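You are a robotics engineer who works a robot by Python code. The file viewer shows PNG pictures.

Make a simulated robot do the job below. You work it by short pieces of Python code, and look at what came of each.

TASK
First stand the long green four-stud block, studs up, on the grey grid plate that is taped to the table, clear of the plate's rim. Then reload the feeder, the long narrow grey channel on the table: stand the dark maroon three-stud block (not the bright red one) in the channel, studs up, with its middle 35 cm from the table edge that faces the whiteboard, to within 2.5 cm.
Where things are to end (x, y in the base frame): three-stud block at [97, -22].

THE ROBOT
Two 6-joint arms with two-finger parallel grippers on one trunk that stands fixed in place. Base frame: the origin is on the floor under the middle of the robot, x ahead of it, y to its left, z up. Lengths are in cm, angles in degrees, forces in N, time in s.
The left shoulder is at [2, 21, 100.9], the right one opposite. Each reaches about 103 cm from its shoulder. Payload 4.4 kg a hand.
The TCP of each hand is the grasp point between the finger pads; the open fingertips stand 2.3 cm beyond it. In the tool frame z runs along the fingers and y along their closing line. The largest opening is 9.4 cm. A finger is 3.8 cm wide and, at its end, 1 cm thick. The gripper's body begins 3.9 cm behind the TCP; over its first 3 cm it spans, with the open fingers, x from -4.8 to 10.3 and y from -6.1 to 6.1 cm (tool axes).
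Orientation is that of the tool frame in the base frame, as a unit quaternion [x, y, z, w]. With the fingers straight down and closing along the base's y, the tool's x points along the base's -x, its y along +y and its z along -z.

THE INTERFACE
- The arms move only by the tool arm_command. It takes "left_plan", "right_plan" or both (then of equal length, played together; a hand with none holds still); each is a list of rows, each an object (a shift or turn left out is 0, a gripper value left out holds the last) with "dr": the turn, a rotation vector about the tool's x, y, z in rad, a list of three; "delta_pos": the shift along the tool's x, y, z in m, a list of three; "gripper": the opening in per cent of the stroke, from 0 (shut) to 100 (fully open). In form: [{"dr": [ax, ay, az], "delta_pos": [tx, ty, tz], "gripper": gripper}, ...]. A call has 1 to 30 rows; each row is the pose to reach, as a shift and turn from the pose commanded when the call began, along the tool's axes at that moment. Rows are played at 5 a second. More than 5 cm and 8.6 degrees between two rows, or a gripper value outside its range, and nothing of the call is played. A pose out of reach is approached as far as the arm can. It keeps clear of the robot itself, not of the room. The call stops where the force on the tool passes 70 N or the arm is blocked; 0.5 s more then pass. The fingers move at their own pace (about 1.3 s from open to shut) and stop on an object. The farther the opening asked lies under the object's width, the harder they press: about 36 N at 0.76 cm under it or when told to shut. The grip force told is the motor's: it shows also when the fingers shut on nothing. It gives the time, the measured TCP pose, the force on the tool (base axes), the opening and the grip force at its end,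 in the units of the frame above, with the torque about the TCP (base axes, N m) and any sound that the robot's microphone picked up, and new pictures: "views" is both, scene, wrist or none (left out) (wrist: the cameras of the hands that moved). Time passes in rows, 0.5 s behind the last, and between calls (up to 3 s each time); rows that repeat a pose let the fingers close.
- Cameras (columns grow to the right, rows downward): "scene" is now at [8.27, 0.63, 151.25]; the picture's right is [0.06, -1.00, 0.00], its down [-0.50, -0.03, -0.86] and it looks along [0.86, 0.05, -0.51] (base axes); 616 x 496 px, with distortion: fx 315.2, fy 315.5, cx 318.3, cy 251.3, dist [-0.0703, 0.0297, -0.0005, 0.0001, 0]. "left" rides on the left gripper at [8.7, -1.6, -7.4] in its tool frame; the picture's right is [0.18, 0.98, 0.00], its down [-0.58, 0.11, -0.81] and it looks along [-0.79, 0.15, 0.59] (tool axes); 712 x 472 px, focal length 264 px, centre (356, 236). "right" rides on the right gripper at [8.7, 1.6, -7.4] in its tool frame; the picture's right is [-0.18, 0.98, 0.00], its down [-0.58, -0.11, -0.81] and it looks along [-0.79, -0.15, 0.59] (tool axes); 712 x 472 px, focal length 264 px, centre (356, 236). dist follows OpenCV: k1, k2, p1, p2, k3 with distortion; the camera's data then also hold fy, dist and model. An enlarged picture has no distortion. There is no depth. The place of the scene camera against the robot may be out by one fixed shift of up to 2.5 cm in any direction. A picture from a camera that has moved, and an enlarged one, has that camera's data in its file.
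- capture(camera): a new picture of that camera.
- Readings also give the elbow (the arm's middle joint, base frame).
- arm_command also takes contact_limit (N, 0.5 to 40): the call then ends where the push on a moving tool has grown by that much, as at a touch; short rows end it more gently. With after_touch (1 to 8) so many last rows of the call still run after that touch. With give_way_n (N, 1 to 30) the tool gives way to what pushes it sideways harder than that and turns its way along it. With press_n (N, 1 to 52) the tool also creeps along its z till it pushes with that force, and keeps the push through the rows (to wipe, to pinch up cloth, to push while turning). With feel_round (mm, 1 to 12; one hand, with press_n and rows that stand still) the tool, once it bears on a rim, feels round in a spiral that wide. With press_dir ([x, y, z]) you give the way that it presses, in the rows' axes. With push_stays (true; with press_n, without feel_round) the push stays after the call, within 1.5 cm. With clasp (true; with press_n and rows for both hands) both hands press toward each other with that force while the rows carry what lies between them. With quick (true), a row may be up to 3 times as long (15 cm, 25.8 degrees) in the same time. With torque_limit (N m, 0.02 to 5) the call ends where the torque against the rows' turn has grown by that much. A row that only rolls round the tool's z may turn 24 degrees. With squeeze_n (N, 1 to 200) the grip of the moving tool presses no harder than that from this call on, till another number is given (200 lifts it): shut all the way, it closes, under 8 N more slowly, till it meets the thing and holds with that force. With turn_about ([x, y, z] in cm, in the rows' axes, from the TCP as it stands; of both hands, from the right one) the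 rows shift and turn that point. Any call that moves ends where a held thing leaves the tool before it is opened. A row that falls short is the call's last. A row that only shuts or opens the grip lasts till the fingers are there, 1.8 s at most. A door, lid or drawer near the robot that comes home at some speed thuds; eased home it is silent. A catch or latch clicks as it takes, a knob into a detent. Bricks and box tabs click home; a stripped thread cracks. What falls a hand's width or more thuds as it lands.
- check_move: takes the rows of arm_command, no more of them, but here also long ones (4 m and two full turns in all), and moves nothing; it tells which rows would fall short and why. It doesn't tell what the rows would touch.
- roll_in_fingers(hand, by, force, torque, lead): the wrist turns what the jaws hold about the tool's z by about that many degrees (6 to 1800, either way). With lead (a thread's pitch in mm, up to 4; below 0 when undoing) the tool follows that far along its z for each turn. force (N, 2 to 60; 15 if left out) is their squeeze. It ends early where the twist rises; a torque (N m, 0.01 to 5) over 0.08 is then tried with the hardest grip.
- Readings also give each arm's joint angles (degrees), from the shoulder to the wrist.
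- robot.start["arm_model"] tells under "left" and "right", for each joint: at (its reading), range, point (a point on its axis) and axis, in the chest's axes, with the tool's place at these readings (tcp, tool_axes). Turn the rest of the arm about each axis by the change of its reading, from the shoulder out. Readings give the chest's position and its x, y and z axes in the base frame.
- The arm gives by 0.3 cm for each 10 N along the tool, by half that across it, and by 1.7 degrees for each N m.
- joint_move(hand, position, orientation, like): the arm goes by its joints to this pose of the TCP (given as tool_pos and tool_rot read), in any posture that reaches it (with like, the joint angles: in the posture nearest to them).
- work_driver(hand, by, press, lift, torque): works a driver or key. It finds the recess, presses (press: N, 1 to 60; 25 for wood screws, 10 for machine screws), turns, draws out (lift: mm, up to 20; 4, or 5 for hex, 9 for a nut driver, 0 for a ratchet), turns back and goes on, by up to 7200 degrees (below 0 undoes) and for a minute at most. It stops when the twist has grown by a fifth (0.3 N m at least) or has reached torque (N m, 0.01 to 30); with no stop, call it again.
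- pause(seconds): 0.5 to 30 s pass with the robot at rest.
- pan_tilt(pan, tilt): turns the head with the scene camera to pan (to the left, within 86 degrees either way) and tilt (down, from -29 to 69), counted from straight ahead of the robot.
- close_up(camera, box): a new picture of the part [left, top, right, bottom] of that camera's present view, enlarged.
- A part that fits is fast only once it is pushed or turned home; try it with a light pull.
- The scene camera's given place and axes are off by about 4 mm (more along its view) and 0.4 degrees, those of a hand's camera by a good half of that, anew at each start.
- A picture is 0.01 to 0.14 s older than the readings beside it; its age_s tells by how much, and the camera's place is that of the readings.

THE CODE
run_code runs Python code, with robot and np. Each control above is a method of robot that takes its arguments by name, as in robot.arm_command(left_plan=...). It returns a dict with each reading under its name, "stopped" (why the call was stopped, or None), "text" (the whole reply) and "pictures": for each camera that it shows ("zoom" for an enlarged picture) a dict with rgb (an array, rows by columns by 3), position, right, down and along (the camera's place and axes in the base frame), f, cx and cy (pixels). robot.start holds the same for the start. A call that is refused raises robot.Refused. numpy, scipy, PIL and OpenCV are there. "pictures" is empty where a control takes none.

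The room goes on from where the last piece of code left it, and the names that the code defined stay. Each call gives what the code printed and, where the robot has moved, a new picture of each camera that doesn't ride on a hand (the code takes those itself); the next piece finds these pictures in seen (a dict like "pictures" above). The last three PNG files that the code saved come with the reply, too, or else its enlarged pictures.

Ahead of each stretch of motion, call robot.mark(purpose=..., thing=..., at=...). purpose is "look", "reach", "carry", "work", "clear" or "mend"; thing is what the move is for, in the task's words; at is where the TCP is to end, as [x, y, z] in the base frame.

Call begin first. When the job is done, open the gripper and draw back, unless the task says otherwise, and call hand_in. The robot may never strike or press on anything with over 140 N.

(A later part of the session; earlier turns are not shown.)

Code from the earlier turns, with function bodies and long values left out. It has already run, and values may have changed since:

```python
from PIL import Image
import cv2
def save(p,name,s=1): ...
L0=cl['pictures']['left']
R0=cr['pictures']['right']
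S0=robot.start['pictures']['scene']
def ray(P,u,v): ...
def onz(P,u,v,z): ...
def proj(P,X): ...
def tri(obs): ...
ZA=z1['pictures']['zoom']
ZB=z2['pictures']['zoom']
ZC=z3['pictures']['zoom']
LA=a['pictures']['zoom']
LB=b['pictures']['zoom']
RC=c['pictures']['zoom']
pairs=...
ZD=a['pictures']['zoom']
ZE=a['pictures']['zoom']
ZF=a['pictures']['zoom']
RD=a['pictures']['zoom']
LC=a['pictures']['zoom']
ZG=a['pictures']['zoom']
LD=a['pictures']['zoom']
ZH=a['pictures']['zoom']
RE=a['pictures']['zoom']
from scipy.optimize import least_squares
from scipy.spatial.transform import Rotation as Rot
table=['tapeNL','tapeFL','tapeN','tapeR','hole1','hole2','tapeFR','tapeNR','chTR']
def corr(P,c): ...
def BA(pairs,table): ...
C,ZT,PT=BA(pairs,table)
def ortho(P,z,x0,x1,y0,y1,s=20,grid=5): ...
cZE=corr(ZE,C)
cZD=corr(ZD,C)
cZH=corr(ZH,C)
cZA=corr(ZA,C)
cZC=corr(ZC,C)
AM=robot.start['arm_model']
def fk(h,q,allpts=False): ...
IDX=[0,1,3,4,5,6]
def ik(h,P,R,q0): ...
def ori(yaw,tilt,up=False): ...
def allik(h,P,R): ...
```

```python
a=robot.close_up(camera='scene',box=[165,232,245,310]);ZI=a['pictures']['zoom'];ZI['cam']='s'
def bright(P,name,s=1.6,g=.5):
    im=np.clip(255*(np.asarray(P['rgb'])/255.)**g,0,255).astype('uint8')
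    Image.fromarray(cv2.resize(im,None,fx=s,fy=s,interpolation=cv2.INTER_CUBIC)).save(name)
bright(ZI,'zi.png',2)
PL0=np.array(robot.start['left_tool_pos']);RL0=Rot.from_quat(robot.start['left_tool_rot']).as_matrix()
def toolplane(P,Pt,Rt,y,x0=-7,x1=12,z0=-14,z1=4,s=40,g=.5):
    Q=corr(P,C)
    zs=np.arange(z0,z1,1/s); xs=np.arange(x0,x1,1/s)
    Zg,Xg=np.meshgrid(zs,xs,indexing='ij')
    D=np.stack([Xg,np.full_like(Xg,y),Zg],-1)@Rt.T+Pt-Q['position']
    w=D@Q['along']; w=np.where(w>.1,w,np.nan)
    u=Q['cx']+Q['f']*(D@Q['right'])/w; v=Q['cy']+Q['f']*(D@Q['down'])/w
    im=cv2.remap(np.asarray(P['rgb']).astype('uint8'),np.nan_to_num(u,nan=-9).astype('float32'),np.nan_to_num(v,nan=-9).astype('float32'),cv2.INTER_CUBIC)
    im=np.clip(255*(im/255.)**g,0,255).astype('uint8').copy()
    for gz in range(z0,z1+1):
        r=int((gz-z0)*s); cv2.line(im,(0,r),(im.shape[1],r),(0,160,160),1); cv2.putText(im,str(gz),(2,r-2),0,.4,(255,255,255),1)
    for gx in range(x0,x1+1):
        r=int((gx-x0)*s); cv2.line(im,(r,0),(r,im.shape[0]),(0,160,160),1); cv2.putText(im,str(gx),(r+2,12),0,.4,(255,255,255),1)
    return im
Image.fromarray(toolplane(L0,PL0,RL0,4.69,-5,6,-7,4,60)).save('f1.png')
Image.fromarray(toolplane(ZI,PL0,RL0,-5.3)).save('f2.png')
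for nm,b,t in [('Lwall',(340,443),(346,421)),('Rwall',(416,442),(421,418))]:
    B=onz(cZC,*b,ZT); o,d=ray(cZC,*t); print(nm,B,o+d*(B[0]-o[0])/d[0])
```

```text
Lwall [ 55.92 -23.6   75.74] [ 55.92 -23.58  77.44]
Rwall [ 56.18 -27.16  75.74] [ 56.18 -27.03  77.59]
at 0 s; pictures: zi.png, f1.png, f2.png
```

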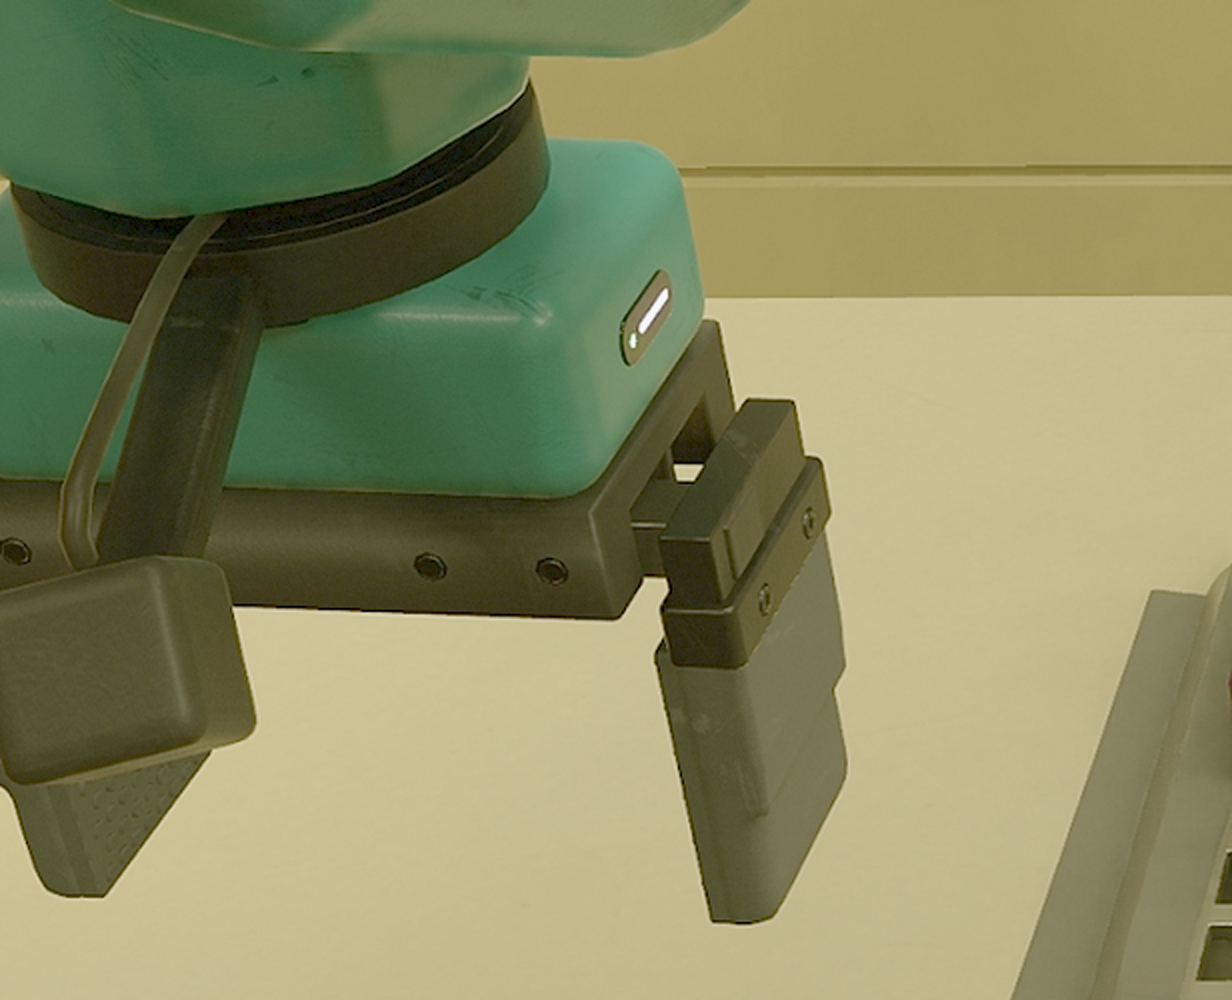

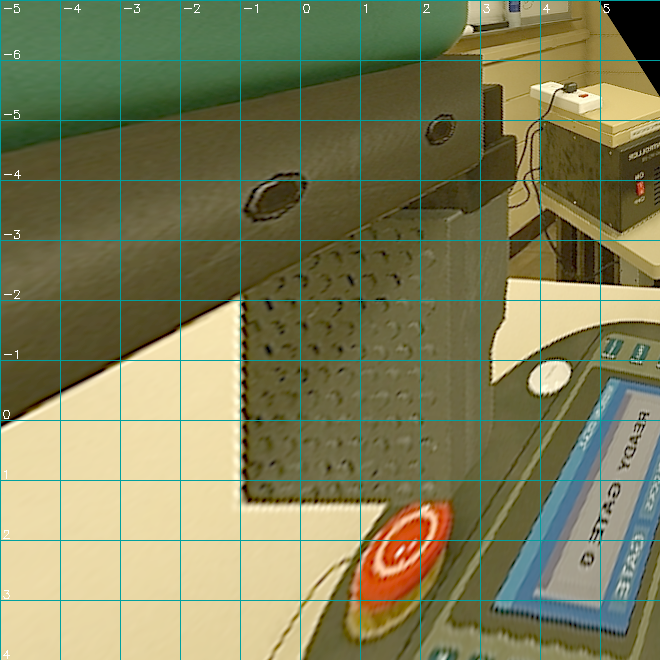

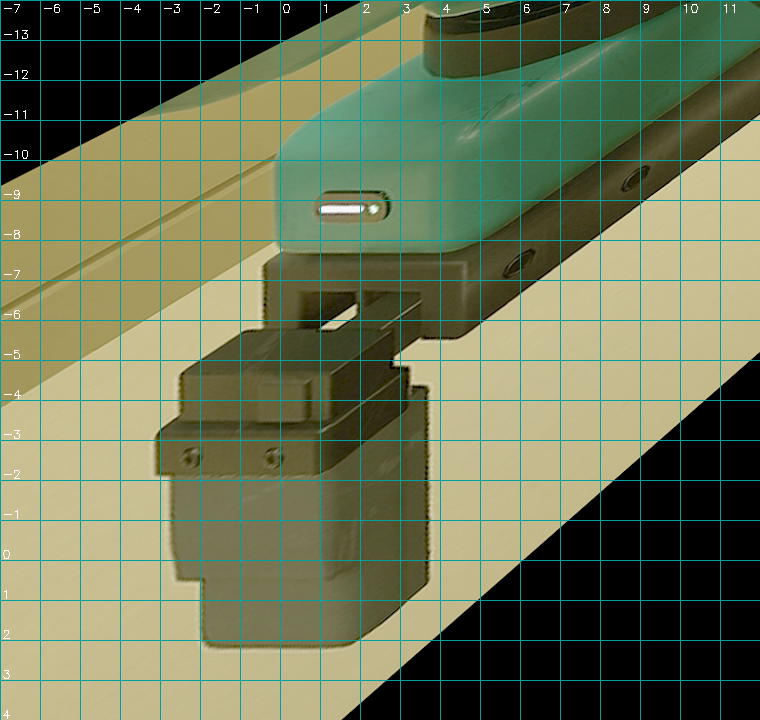

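```python
PR0=np.array(robot.start['right_tool_pos']);RR0=Rot.from_quat(robot.start['right_tool_rot']).as_matrix()
def overlay(P,pts,name,s=1.6,g=.55,lines=None,c=None):
    Q=corr(P,c or C)
    im=np.clip(255*(np.asarray(P['rgb'])/255.)**g,0,255).astype('uint8')
    im=cv2.resize(im,None,fx=s,fy=s,interpolation=cv2.INTER_CUBIC)
    f=lambda p:tuple(int(round(x)) for x in (proj(Q,p)+.5)*s-.5)
    for p in pts: cv2.drawMarker(im,f(p),(0,255,255),cv2.MARKER_CROSS,9,1)
    for a,b in lines or []: cv2.line(im,f(a),f(b),(255,255,255),1,cv2.LINE_AA)
    Image.fromarray(im).save(name)
LF=robot.close_up(camera='left',box=[200,110,560,350])['pictures']['zoom'];LF['cam']='l'
RF=robot.close_up(camera='right',box=[170,110,530,350])['pictures']['zoom'];RF['cam']='r'
tips=lambda w:[np.array([x,y,2.3]) for y in (-w/2,w/2) for x in (-1.9,1.9)]
overlay(LF,[PL0+RL0@t for t in tips(9.38)],'lf.png',2)
overlay(RF,[PR0+RR0@t for t in tips(9.38)],'rf.png',2)
```

```text
at 0 s; pictures: lf.png, rf.png
```

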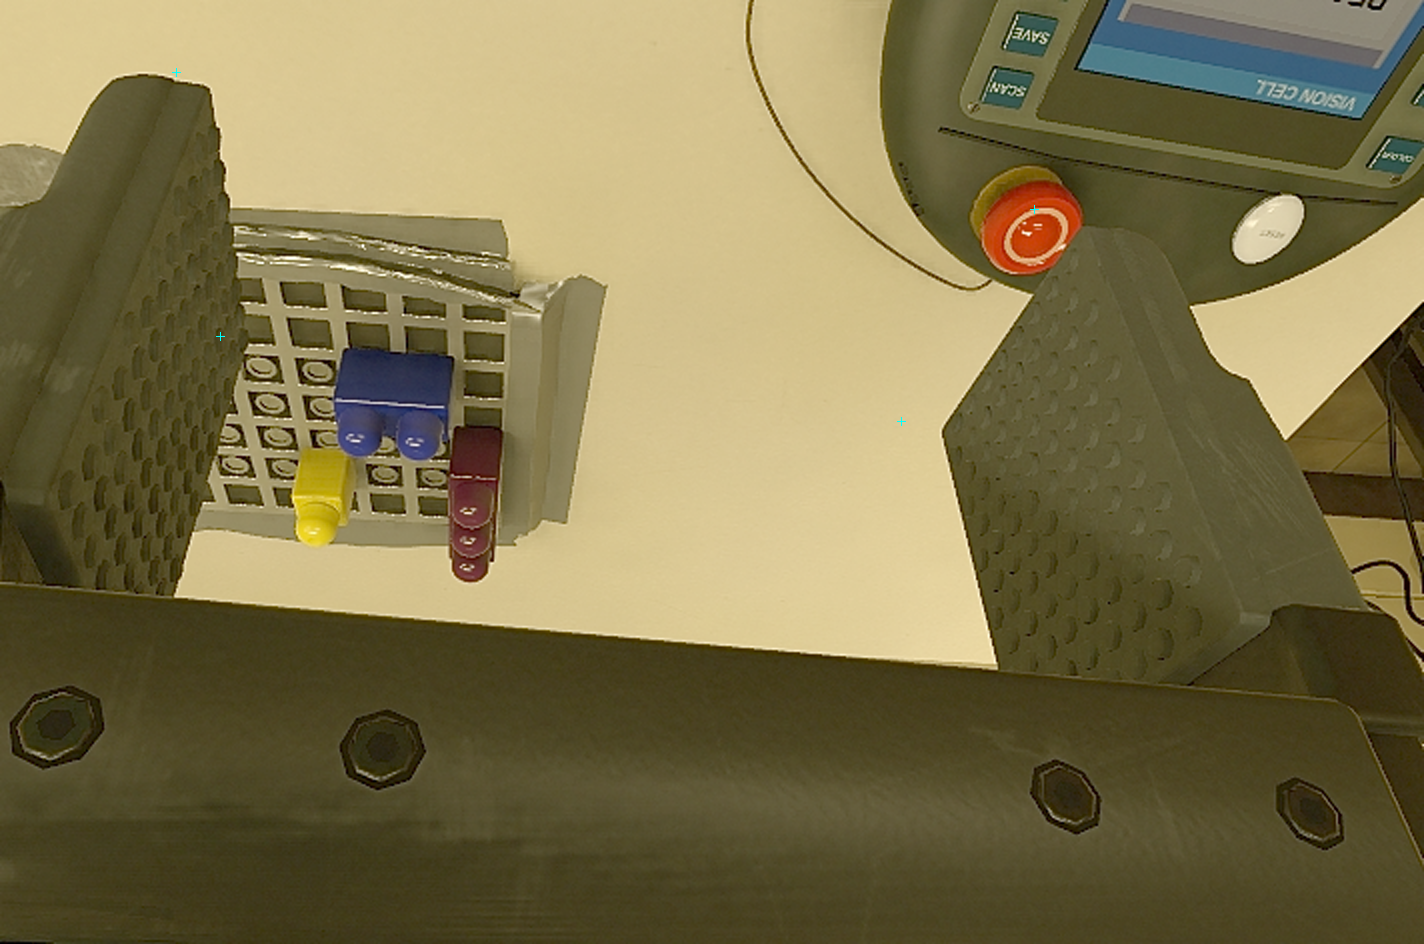

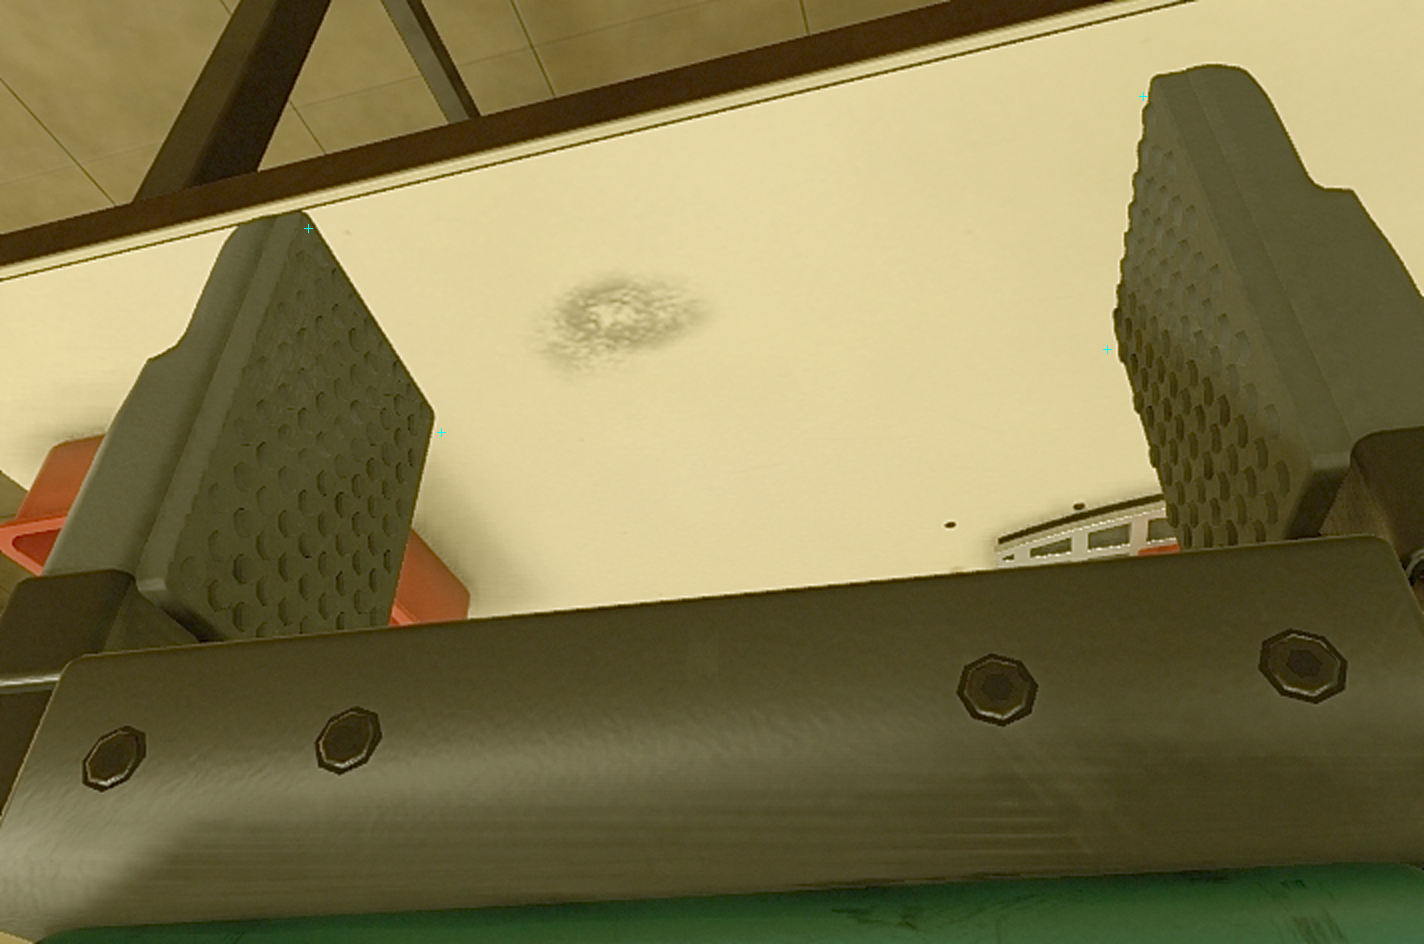

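```python
h2=lambda u,v:((u+.5)/2-.5,(v+.5)/2-.5)
GO=[]
for P,Pt,Rt,scr,tp in [(LF,PL0,RL0,{-2:(56,726),-1:(382,749),1:(1066,796),2:(1310,813)},{(1,-1):(208,86),(1,1):(1081,226),(-1,1):(943,430)}),
   (RF,PR0,RR0,{-2:(113,758),-1:(348,740),1:(997,689),2:(1303,666)},{(1,-1):(303,210),(-1,-1):(435,414),(1,1):(1153,76)}),
   (ZI,PL0,RL0,{-2:(552,571),-1:(430,566),1:(14,551)},{(1,-1):(711,922),(1,1):(103,897)})]:
    # tool pose as implied by the given camera pose
    GO.append((P,Pt,Rt,scr,tp))
print(RL0.T@(np.array(LF['position'])-PL0),RR0.T@(np.array(RF['position'])-PR0))
def BA(pairs,table,verbose=True,extra=None):
    names=list(pairs)
    def unpack(x):
        return {'s':(x[0:3],x[3:6]),'l':(x[6:9],x[9:12]),'r':(x[12:15],x[15:18])},x[18],x[19:26],x[26:32].reshape(2,3),x[32:].reshape(-1,3)
    def res(x):
        c,zt,g,dt,X=unpack(x); r=[]
        r+=list(c['s'][0]/1.5)+list(c['s'][1]/np.radians(.4))
        for k in 'lr': r+=list(c[k][0]/.25)+list(c[k][1]/np.radians(.25))
        r+=list((g[:3]-[1.9,4.69,2.3])/.06)+list(dt.ravel()/.06)
        for j,(P,Pt,Rt,scr,tp) in enumerate(GO):
            Q=corr(P,c); Pt=Pt+dt[j%2]
            for k,uv in scr.items(): r+=list((proj(Q,Pt+Rt@[g[3],np.sign(k)*g[3+abs(k)],g[6]])-h2(*uv))/(1.5 if j==2 else .7))
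            for k,uv in tp.items(): r+=list((proj(Q,Pt+Rt@[k[0]*g[0],k[1]*g[1],g[2]])-h2(*uv))/2.)
        cache={}
        for n,p in zip(names,X):
            for P,u,v in pairs[n]:
                if id(P) not in cache: cache[id(P)]=corr(P,c)
                s=max(0.7,P['f']*0.0009,P['f']*0.05/np.linalg.norm(X0[n]-P['position']))
                r+=list((proj(cache[id(P)],p)-[u,v])/s)
            if n in table: r.append((p[2]-zt)/.05)
        if extra: r+=extra(dict(zip(names,X)),zt)
        return np.array(r)
    X0={n:tri([(corr(P,C),u,v) for P,u,v in pairs[n]])[0] for n in names}
    x0=np.r_[np.concatenate([np.r_[C[k][0],C[k][1]] for k in 'slr']),76,[1.9,4.69,2.3,2.5,2,3.7,-5],np.zeros(6),np.concatenate([X0[n] for n in names])]
    s=least_squares(res,x0,loss='soft_l1',x_scale='jac',max_nfev=40)
    c,zt,g,dt,X=unpack(s.x)
    sd=np.sqrt(np.diag(np.linalg.inv(s.jac.T@s.jac)))
    print('cost',s.cost,'n',len(s.fun),'zt',zt,sd[18],'g',g,'dt',dt.ravel())
    for k in c: print(k,c[k][0],np.degrees(c[k][1]))
    for i,(n,p) in enumerate(zip(names,X)):
        if verbose is True or any(n.startswith(v) for v in verbose): print(n,p,sd[32+3*i:35+3*i],[ (proj(corr(P,c),p)-[u,v]).round(1).tolist() for P,u,v in pairs[n]])
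    return c,zt,dict(zip(names,X))
for k in ['m1','m2','m3','g1','g2','g3','g4']: pairs.pop(k,None)
C,ZT,PT=BA(pairs,table,['tape','blue','g','hole'])
```

```text
[ 8.68 -1.47 -7.41] [ 8.71  1.68 -7.32]
cost 53.264910802334775 n 192 zt 76.00959609237303 0.1667583767081119 g [ 1.87  4.8   2.3   2.61  2.17  3.96 -4.81] dt [ 0.    0.01  0.02 -0.01  0.01 -0.02]
s [ 0.15 -0.72 -1.76] [-0.25  0.21 -0.33]
l [-0.44 -0.1   0.17] [-0.09  0.14  0.09]
r [-0.02  0.24 -0.2 ] [-0.05  0.14 -0.14]
tapeNL [86.23 32.72 76.01] [0.22 0.14 0.17] [[-0.2, -0.3], [-0.1, -0.1]]
tapeFL [109.23  33.91  76.01] [0.35 0.18 0.17] [[-0.1, -0.6], [-0.0, -0.2]]
tapeN [82.9  26.72 76.01] [0.2  0.12 0.17] [[-0.5, 0.1], [-0.2, 0.1]]
blueBL [92.14 24.91 77.24] [0.41 0.12 0.36] [[0.0, -0.0], [0.0, -0.0]]
blueBR [92.64 18.74 77.23] [0.36 0.12 0.31] [[0.0, -0.1], [0.0, -0.0]]
blueTL [92.64 25.04 80.59] [0.42 0.12 0.34] [[-0.2, 2.3], [-0.1, 0.5]]
blueTR [93.02 18.72 80.68] [0.36 0.11 0.29] [[-0.1, 1.3], [-0.1, 0.4]]
gTL [ 91.36 -21.34  79.75] [0.22 0.1  0.16] [[4.1, -0.4], [0.4, -0.6], [0.2, 0.2], [0.6, -0.5]]
gTR [ 91.57 -24.2   79.75] [0.26 0.14 0.18] [[0.2, 0.5], [-0.1, 0.4], [-0.6, 1.2]]
tapeR [ 56.27 -32.01  76.02] [0.14 0.1  0.16] [[-0.5, 0.1], [-0.2, -0.1]]
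hole1 [ 86.63 -49.41  76.01] [0.24 0.11 0.17] [[0.1, -0.1], [0.1, -0.0]]
hole2 [ 87.21 -56.49  76.  ] [0.25 0.12 0.17] [[0.4, -0.3], [0.3, -0.1]]
tapeFR [115.69   4.33  76.02] [0.37 0.15 0.18] [[-0.8, -0.1], [-0.1, -0.0], [0.1, 0.5]]
tapeNR [83.22  1.59 76.  ] [0.21 0.09 0.17] [[-0.1, -0.7], [-0.3, -0.1], [-1.1, -0.2]]
at 0 s; pictures: none, as the robot has not moved
```

```python
def O(yaw,tilt,roll):
    return (Rot.from_euler('z',yaw,degrees=True)*Rot.from_euler('y',-tilt,degrees=True)*Rot.from_quat([0,1,0,0])*Rot.from_euler('z',roll,degrees=True)).as_matrix()
def track(h,W,q):
    out=[]
    for w in W:
        q,e=ik(h,np.array(w[:3]),O(*w[3:6]),q); out.append((q,e))
    return out
def lin(a,b,n): return [np.array(a,float)+(np.array(b,float)-np.array(a,float))*(i+1)/n for i in range(n)]
qR=robot.start['right_joint angles'];qL=robot.start['left_joint angles']
for th in (42,45,48):
    keys=[[*PR0,0,0,0],[90,-22.9,90,4,th,-180],[93.5,-22.6,81.2,4,th,-180],[93.5,-22.6,88,4,th,-180],[93.5,11.5,88,4,th,-180],[93.5,11.5,82.4,4,th,-180],[94.5,11.5,82.4,4,th,-180],[95.5,11.5,82.4,4,th,-180]]
    q=qR;print(th)
    for a,b in zip(keys,keys[1:]):
        o=track('right',lin(a,b,15),q); q=o[-1][0]; pts=fk('right',q,True)[2]
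        print('  ',b[:3],q.round(),round(max(e for _,e in o),2),'elbow',pts[3].round(),'j5',pts[4].round(),'wr',pts[5].round())
for th in (42,45,48,52):
    keys=[[*PL0,0,0,0],[95,26.6,92,4,th,180],[98.5,26.8,83.2,4,th,180],[99.5,26.9,83.2,4,th,180],[100.5,26.9,83.2,4,th,180],[101.5,26.9,83.2,4,th,180]]
    q=qL;print(th)
    for a,b in zip(keys,keys[1:]):
        o=track('left',lin(a,b,15),q); q=o[-1][0]; pts=fk('left',q,True)[2]
        print('  ',b[:3],q.round(),round(max(e for _,e in o),2),'elbow',pts[3].round(),'j5',pts[4].round(),'wr',pts[5].round())
Image.fromarray(ortho(ZA,77.25,80,120,0,36)).save('o1.png')
```

```text
42
   [90, -22.9, 90] [   0.   58.    0.   76.  -78.   12. -119.] 0.0 elbow [ 44. -28. 121.] j5 [ 55. -27. 116.] wr [ 78. -24. 103.]
   [93.5, -22.6, 81.2] [   2.   70.    0.   63.  -72.   12. -126.] 0.0 elbow [ 47. -26. 112.] j5 [ 59. -25. 107.] wr [ 82. -23.  94.]
   [93.5, -22.6, 88] [  -1.   65.    0.   62.  -54.   16. -143.] 0.0 elbow [ 46. -25. 116.] j5 [ 58. -24. 112.] wr [ 82. -23. 101.]
   [93.5, 11.5, 88] [ -24.   92.    0.   20.  -45.   41. -140.] 0.48 elbow [ 45.  -1. 102.] j5 [ 56.   4. 104.] wr [ 81.  10. 101.]
   [93.5, 11.5, 82.4] [ -23.   95.    0.   21.  -48.   37. -137.] 0.59 elbow [45. -2. 99.] j5 [ 56.   3. 100.] wr [81. 10. 95.]
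   [94.5, 11.5, 82.4] [ -22.   95.    0.   21.  -48.   36. -137.] 1.44 elbow [45. -2. 99.] j5 [56.  3. 99.] wr [81. 10. 95.]
   [95.5, 11.5, 82.4] [ -22.   95.    0.   21.  -49.   36. -137.] 2.29 elbow [45. -2. 99.] j5 [56.  3. 99.] wr [81. 10. 95.]
45
   [90, -22.9, 90] [   3.   58.    0.   78. -102.   10.  -96.] 0.0 elbow [ 44. -30. 120.] j5 [ 55. -29. 115.] wr [ 78. -24. 103.]
   [93.5, -22.6, 81.2] [   5.   69.    0.   66. -102.    8.  -98.] 0.0 elbow [ 47. -29. 112.] j5 [ 58. -28. 106.] wr [ 81. -23.  94.]
   [93.5, -22.6, 88] [   0.   64.    0.   67.  -75.   11. -122.] 0.0 elbow [ 46. -27. 116.] j5 [ 58. -25. 112.] wr [ 81. -23. 101.]
   [93.5, 11.5, 88] [ -23.   89.    0.   28.  -53.   35. -132.] 0.0 elbow [ 45.  -2. 104.] j5 [ 56.   3. 105.] wr [ 81.  11. 101.]
   [93.5, 11.5, 82.4] [ -22.   94.    0.   24.  -54.   34. -132.] 0.0 elbow [ 45.  -2. 100.] j5 [56.  3. 99.] wr [81. 11. 95.]
   [94.5, 11.5, 82.4] [ -22.   95.    0.   21.  -53.   34. -133.] 0.84 elbow [45. -2. 99.] j5 [56.  3. 99.] wr [81. 10. 95.]
   [95.5, 11.5, 82.4] [ -22.   95.    0.   21.  -53.   33. -133.] 1.7 elbow [45. -2. 99.] j5 [56.  3. 99.] wr [81. 10. 95.]
48
   [90, -22.9, 90] [   5.   58.    0.   78. -126.    8.  -75.] 0.0 elbow [ 44. -32. 120.] j5 [ 55. -31. 114.] wr [ 77. -24. 102.]
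   [93.5, -22.6, 81.2] [   7.   69.    0.   65. -128.    7.  -74.] 0.0 elbow [ 47. -30. 111.] j5 [ 58. -30. 105.] wr [ 80. -24.  93.]
   [93.5, -22.6, 88] [   3.   64.    0.   69. -104.    8.  -96.] 0.0 elbow [ 46. -29. 116.] j5 [ 57. -28. 111.] wr [ 80. -24. 100.]
   [93.5, 11.5, 88] [ -22.   85.    0.   39.  -66.   29. -118.] 0.0 elbow [ 45.  -4. 107.] j5 [ 57.   1. 106.] wr [ 80.  11. 100.]
   [93.5, 11.5, 82.4] [ -21.   89.    0.   37.  -71.   27. -113.] 0.0 elbow [ 46.  -4. 103.] j5 [ 57.   1. 101.] wr [80. 11. 94.]
   [94.5, 11.5, 82.4] [ -22.   96.    0.   22.  -57.   31. -129.] 0.26 elbow [45. -2. 98.] j5 [56.  3. 98.] wr [81. 10. 94.]
   [95.5, 11.5, 82.4] [ -21.   96.    0.   22.  -58.   31. -129.] 1.13 elbow [45. -2. 98.] j5 [57.  3. 98.] wr [81. 10. 94.]
42
   [95, 26.6, 92] [  -1.   65.    0.   54.  -49.   24. -143.] 0.0 elbow [ 46.  26. 116.] j5 [ 59.  25. 114.] wr [ 83.  26. 105.]
   [98.5, 26.8, 83.2] [   0.   84.    0.   22.  -33.   33. -163.] 0.0 elbow [ 49.  21. 101.] j5 [ 61.  22. 102.] wr [87. 26. 96.]
   [99.5, 26.9, 83.2] [   0.   86.    0.   18.  -31.   35. -165.] 0.88 elbow [ 49.  21. 100.] j5 [ 61.  21. 101.] wr [87. 26. 96.]
   [100.5, 26.9, 83.2] [   0.   86.    0.   18.  -32.   34. -164.] 1.79 elbow [ 49.  21. 100.] j5 [ 61.  21. 101.] wr [87. 26. 96.]
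   [101.5, 26.9, 83.2] [   0.   86.    0.   18.  -33.   33. -163.] 2.71 elbow [ 49.  21. 100.] j5 [ 61.  21. 101.] wr [87. 26. 96.]
45
   [95, 26.6, 92] [  -0.   64.    0.   59.  -62.   19. -131.] 0.0 elbow [ 46.  27. 117.] j5 [ 58.  26. 114.] wr [ 83.  26. 105.]
   [98.5, 26.8, 83.2] [   1.   80.    0.   36.  -44.   23. -151.] 0.0 elbow [ 49.  23. 105.] j5 [ 61.  23. 103.] wr [86. 26. 96.]
   [99.5, 26.9, 83.2] [   0.   86.    0.   19.  -33.   32. -163.] 0.27 elbow [ 49.  21. 100.] j5 [ 61.  21. 100.] wr [87. 26. 96.]
   [100.5, 26.9, 83.2] [   0.   87.    0.   19.  -34.   31. -163.] 1.19 elbow [ 49.  21. 100.] j5 [ 61.  21. 100.] wr [87. 26. 96.]
   [101.5, 26.9, 83.2] [   0.   87.    0.   19.  -35.   30. -162.] 2.11 elbow [ 49.  21. 100.] j5 [ 61.  21. 100.] wr [87. 26. 95.]
48
   [95, 26.6, 92] [   2.   63.    0.   63.  -79.   15. -115.] 0.0 elbow [ 46.  28. 117.] j5 [ 58.  27. 113.] wr [ 82.  26. 104.]
   [98.5, 26.8, 83.2] [   2.   77.    0.   44.  -61.   17. -134.] 0.0 elbow [ 48.  25. 106.] j5 [ 61.  24. 104.] wr [85. 26. 95.]
   [99.5, 26.9, 83.2] [   1.   82.    0.   31.  -45.   22. -151.] 0.0 elbow [ 49.  23. 103.] j5 [ 61.  23. 102.] wr [86. 26. 95.]
   [100.5, 26.9, 83.2] [   1.   87.    0.   19.  -36.   27. -161.] 0.61 elbow [49. 21. 99.] j5 [ 61.  21. 100.] wr [87. 26. 95.]
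   [101.5, 26.9, 83.2] [   1.   87.    0.   20.  -37.   27. -159.] 1.54 elbow [49. 21. 99.] j5 [ 61.  21. 100.] wr [87. 26. 95.]
52
   [95, 26.6, 92] [   4.   62.    0.   66. -106.   12.  -90.] 0.0 elbow [ 45.  30. 117.] j5 [ 57.  29. 113.] wr [ 81.  26. 103.]
   [98.5, 26.8, 83.2] [   5.   75.    0.   50.  -95.   11. -102.] 0.0 elbow [ 48.  28. 107.] j5 [ 60.  27. 103.] wr [85. 26. 94.]
   [99.5, 26.9, 83.2] [   4.   78.    0.   44.  -76.   13. -120.] 0.0 elbow [ 49.  26. 105.] j5 [ 61.  25. 102.] wr [86. 26. 94.]
   [100.5, 26.9, 83.2] [   2.   84.    0.   29.  -49.   19. -147.] 0.0 elbow [ 49.  23. 101.] j5 [ 61.  23. 100.] wr [87. 26. 94.]
   [101.5, 26.9, 83.2] [   1.   87.    0.   21.  -42.   22. -155.] 0.8 elbow [49. 21. 99.] j5 [61. 22. 99.] wr [87. 26. 94.]
at 0 s; pictures: o1.png
```

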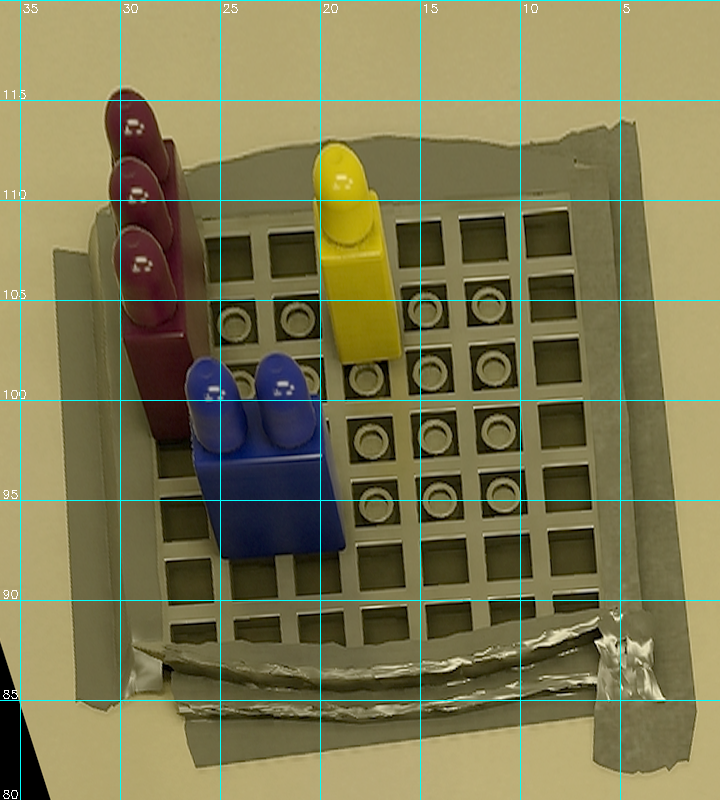

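```python
from scipy.interpolate import BSpline
CMD={'left':np.array([*PL0,0,0,0,100.]),'right':np.array([*PR0,0,0,0,100.])}
def rows(h,W):
    p0=CMD[h][:3];R0_=O(*CMD[h][3:6]);out=[]
    for w in W:
        out.append({'delta_pos':(R0_.T@(np.array(w[:3])-p0)/100).tolist(),'dr':Rot.from_matrix(R0_.T@O(*w[3:6])).as_rotvec().tolist(),'gripper':float(np.clip(w[6],0,100))})
    return out
def ease(n,a=.25):
    t=(np.arange(n*20)+.5)/(n*20); v=np.minimum(1,np.minimum(t,1-t)/a); s=np.cumsum(v); s/=s[-1]
    return s[19::20]
def curve(h,ctrl,n,a=.25):
    Pn=np.array([CMD[h]]+[np.array(c,float) for c in ctrl]); k=min(2,len(Pn)-1)
    kn=np.r_[[0]*k,np.linspace(0,1,len(Pn)-k+1),[1]*k]
    D=BSpline(kn,Pn,k)(np.linspace(0,1,600)); d=np.diff(D,axis=0)
    s=np.r_[0,np.cumsum(np.maximum(np.linalg.norm(d[:,:3],axis=1)/5,np.linalg.norm(d[:,3:6],axis=1)/8.6)+1e-9)]
    return [np.array([np.interp(e*s[-1],s,D[:,j]) for j in range(7)]) for e in ease(n,a)]
def steps(h,W):
    A=[CMD[h]]+list(W)
    return max(np.linalg.norm(a[:3]-b[:3]) for a,b in zip(A,A[1:])),max(np.degrees(Rot.from_matrix(O(*a[3:6]).T@O(*b[3:6])).magnitude()) for a,b in zip(A,A[1:]))
def check(**k):
    for h,W in k.items(): print(h,'steps',steps(h,W))
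    r=robot.check_move(**{h+'_plan':rows(h,W) for h,W in k.items()}); print(r['text']); return r
def go(left=None,right=None,**kw):
    global last
    k={h:W for h,W in (('left',left),('right',right)) if W is not None}
    r=robot.arm_command(**{h+'_plan':rows(h,W) for h,W in k.items()},**kw)
    for h,W in k.items():
        CMD[h]=np.array(W[-1],float)
        if r['stopped']: CMD[h][:3]=r[h+'_tool_pos']
        print(h,'pos err',np.array(r[h+'_tool_pos'])-W[-1][:3],'rot err',np.degrees(Rot.from_matrix(Rot.from_quat(r[h+'_tool_rot']).as_matrix()@O(*W[-1][3:6]).T).as_rotvec()))
    print(r['text']); last=r
    for c,P in r['pictures'].items(): P['cam']=c[0]
    return r
W=curve('right',[[88,-24,96,4,47,-172,64],[93.0,-22.7,88.5,4,47,-180,60]],30,.2)
check(right=W)
print([q.round().tolist() for q,e in track('right',W,qR)][::3])
```

```text
right steps (np.float64(2.758387342362016), np.float64(7.939932092256435))
right hand would fall short: row 28 (row 28: the arm is stretched; short by 1.1 cm and 242.0 degrees; another posture of the arm reaches the last pose)
[[29.0, 17.0, 0.0, 102.0, -22.0, 53.0, -17.0], [26.0, 17.0, 0.0, 103.0, -22.0, 50.0, -24.0], [21.0, 20.0, 0.0, 103.0, -22.0, 44.0, -39.0], [16.0, 23.0, 0.0, 103.0, -24.0, 37.0, -55.0], [12.0, 27.0, 0.0, 102.0, -29.0, 30.0, -70.0], [8.0, 32.0, 0.0, 100.0, -37.0, 22.0, -81.0], [5.0, 38.0, 0.0, 97.0, -51.0, 16.0, -88.0], [4.0, 45.0, 0.0, 92.0, -76.0, 11.0, -86.0], [4.0, 53.0, 0.0, 83.0, -97.0, 9.0, -87.0], [3.0, 61.0, 0.0, 73.0, -100.0, 9.0, -97.0]]
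at 0 s; pictures: scene
```

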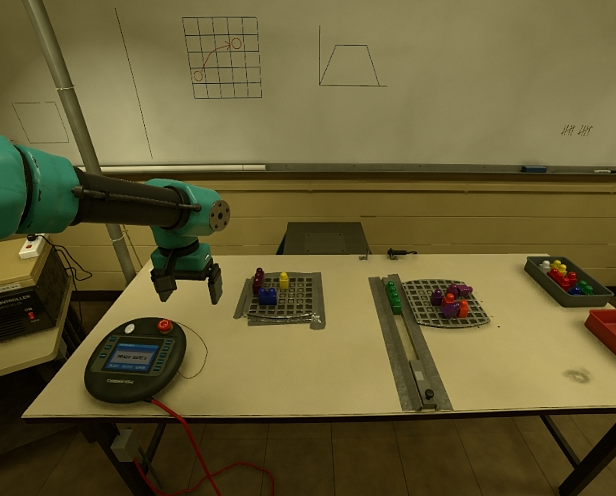

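```python
def rows(h,W):
    p0=CMD[h][:3];R0_=O(*CMD[h][3:6]);out=[];prev=np.zeros(3)
    for w in W:
        v=Rot.from_matrix(R0_.T@O(*w[3:6])).as_rotvec(); n=np.linalg.norm(v)
        if n>1e-6:
            v2=v*(1-2*np.pi/n)
            if np.linalg.norm(v2-prev)<np.linalg.norm(v-prev): v=v2
        prev=v
        out.append({'delta_pos':(R0_.T@(np.array(w[:3])-p0)/100).tolist(),'dr':v.tolist(),'gripper':float(np.clip(w[6],0,100))})
    return out
print([round(np.degrees(np.linalg.norm(r['dr'])),1) for r in rows('right',W)][-6:])
r=check(right=W)
```

```text
[np.float64(169.2), np.float64(174.6), np.float64(178.8), np.float64(181.8), np.float64(183.3), np.float64(183.7)]
right steps (np.float64(2.758387342362016), np.float64(7.939932092256435))
every row is in reach
at 0 s; pictures: scene
```

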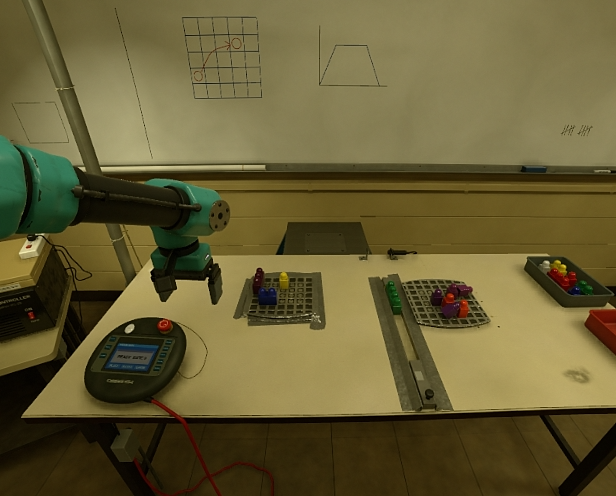

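```python
T=W[4::5]+[np.array([*p,4,47,-180,60]) for p in [(93.4,-22.6,81.2),(93.4,-22.6,86),(93.4,11.2,86),(93.4,11.2,82.3)]]
r=check(right=T)
if 'every row is in reach' in r['text']:
    robot.mark(purpose='reach',thing='long green four-stud block',at=[93.4,-22.6,81.2])
    r=go(right=W,views='wrist'); R1=r['pictures']['right']; save(R1,'r1.png',2)
```

```text
right steps (np.float64(33.8), np.float64(39.60913719708628))
every row is in reach
right pos err [-0.08  0.02 -0.06] rot err [-0.03 -0.33  0.11]
t: 6.5
left_tool_pos: [56.42, 27.88, 111.51]
left_tool_rot: [0.0, 1.0, 0.0, 0.0]
left_contact_force: [0.2, -0.1, -0.3]
left_torque: [0.0, -0.01, 0.01]
left_gripper_width: 9.37
left_grip_force: 0.0
left_joint angles: [-10.2, 19.0, 0.0, 102.9, -22.1, 63.6, 21.1]
left_elbow: [20.78, 32.7, 142.07]
right_tool_pos: [92.92, -22.68, 88.44]
right_tool_rot: [0.915, 0.033, 0.401, -0.014]
right_contact_force: [1.3, 0.3, -0.8]
right_torque: [-0.01, 0.0, 0.0]
right_gripper_width: 5.7
right_grip_force: 0.1
right_joint angles: [2.8, 62.7, 0.0, 70.4, -100.2, 8.7, -99.1]
right_elbow: [45.2, -29.11, 116.96]
right joints allow a turn about the tool's z of: [270.0, -70.0]
chest position: [-0.1, 0.03, 100.85]
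chest axes: [[1.0, 0.0, 0.0], [0.0, 1.0, 0.0], [0.0, 0.0, 1.0]]
head pan, tilt: [3.2, 30.4]
at 6 s; pictures: scene, r1.png
```

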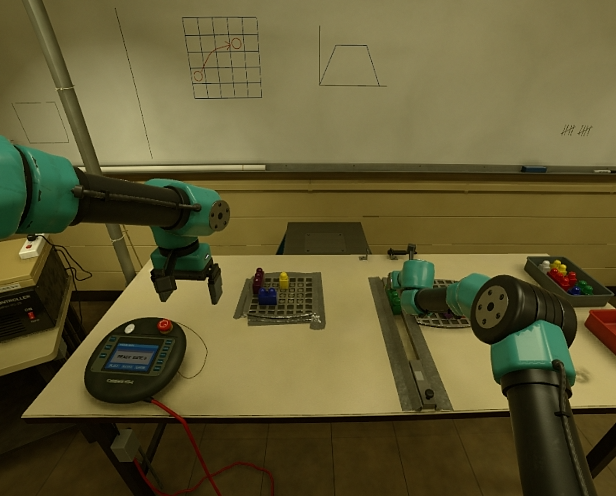

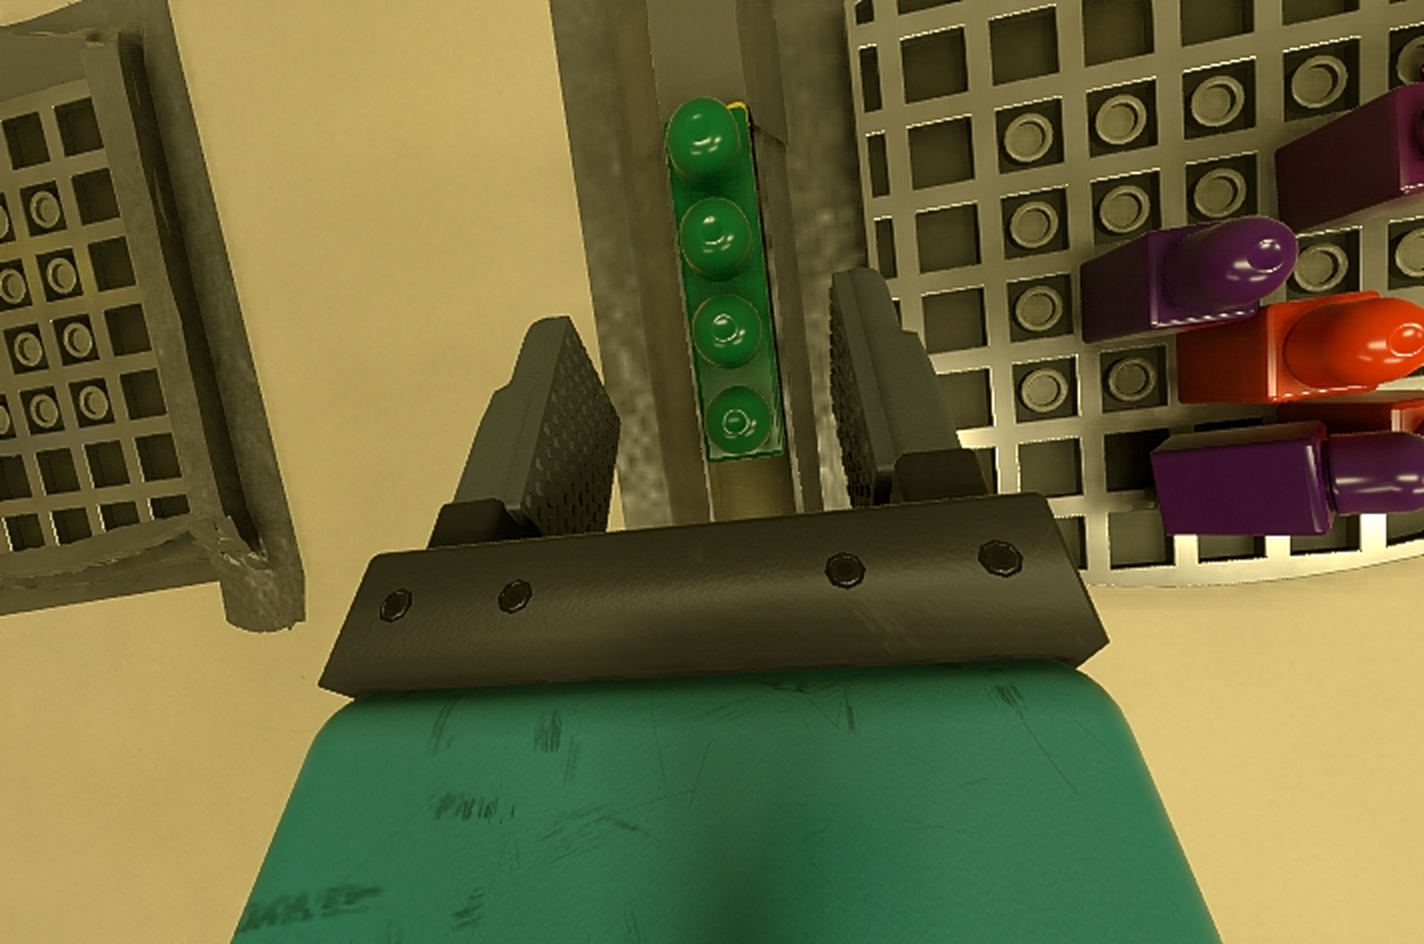

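```python
def zoom(cam,box):
    P=robot.close_up(camera=cam,box=box)['pictures']['zoom'];P['cam']=cam[0];return P
R1a=zoom('right',[290,160,450,266]);R1b=zoom('right',[275,10,435,116]);L1=zoom('left',[0,170,180,290])
bright(R1a,'a.png',2,.7);bright(R1b,'b.png',2,.7);bright(L1,'c.png',2,.6)
```

```text
at 6 s; pictures: a.png, b.png, c.png
```

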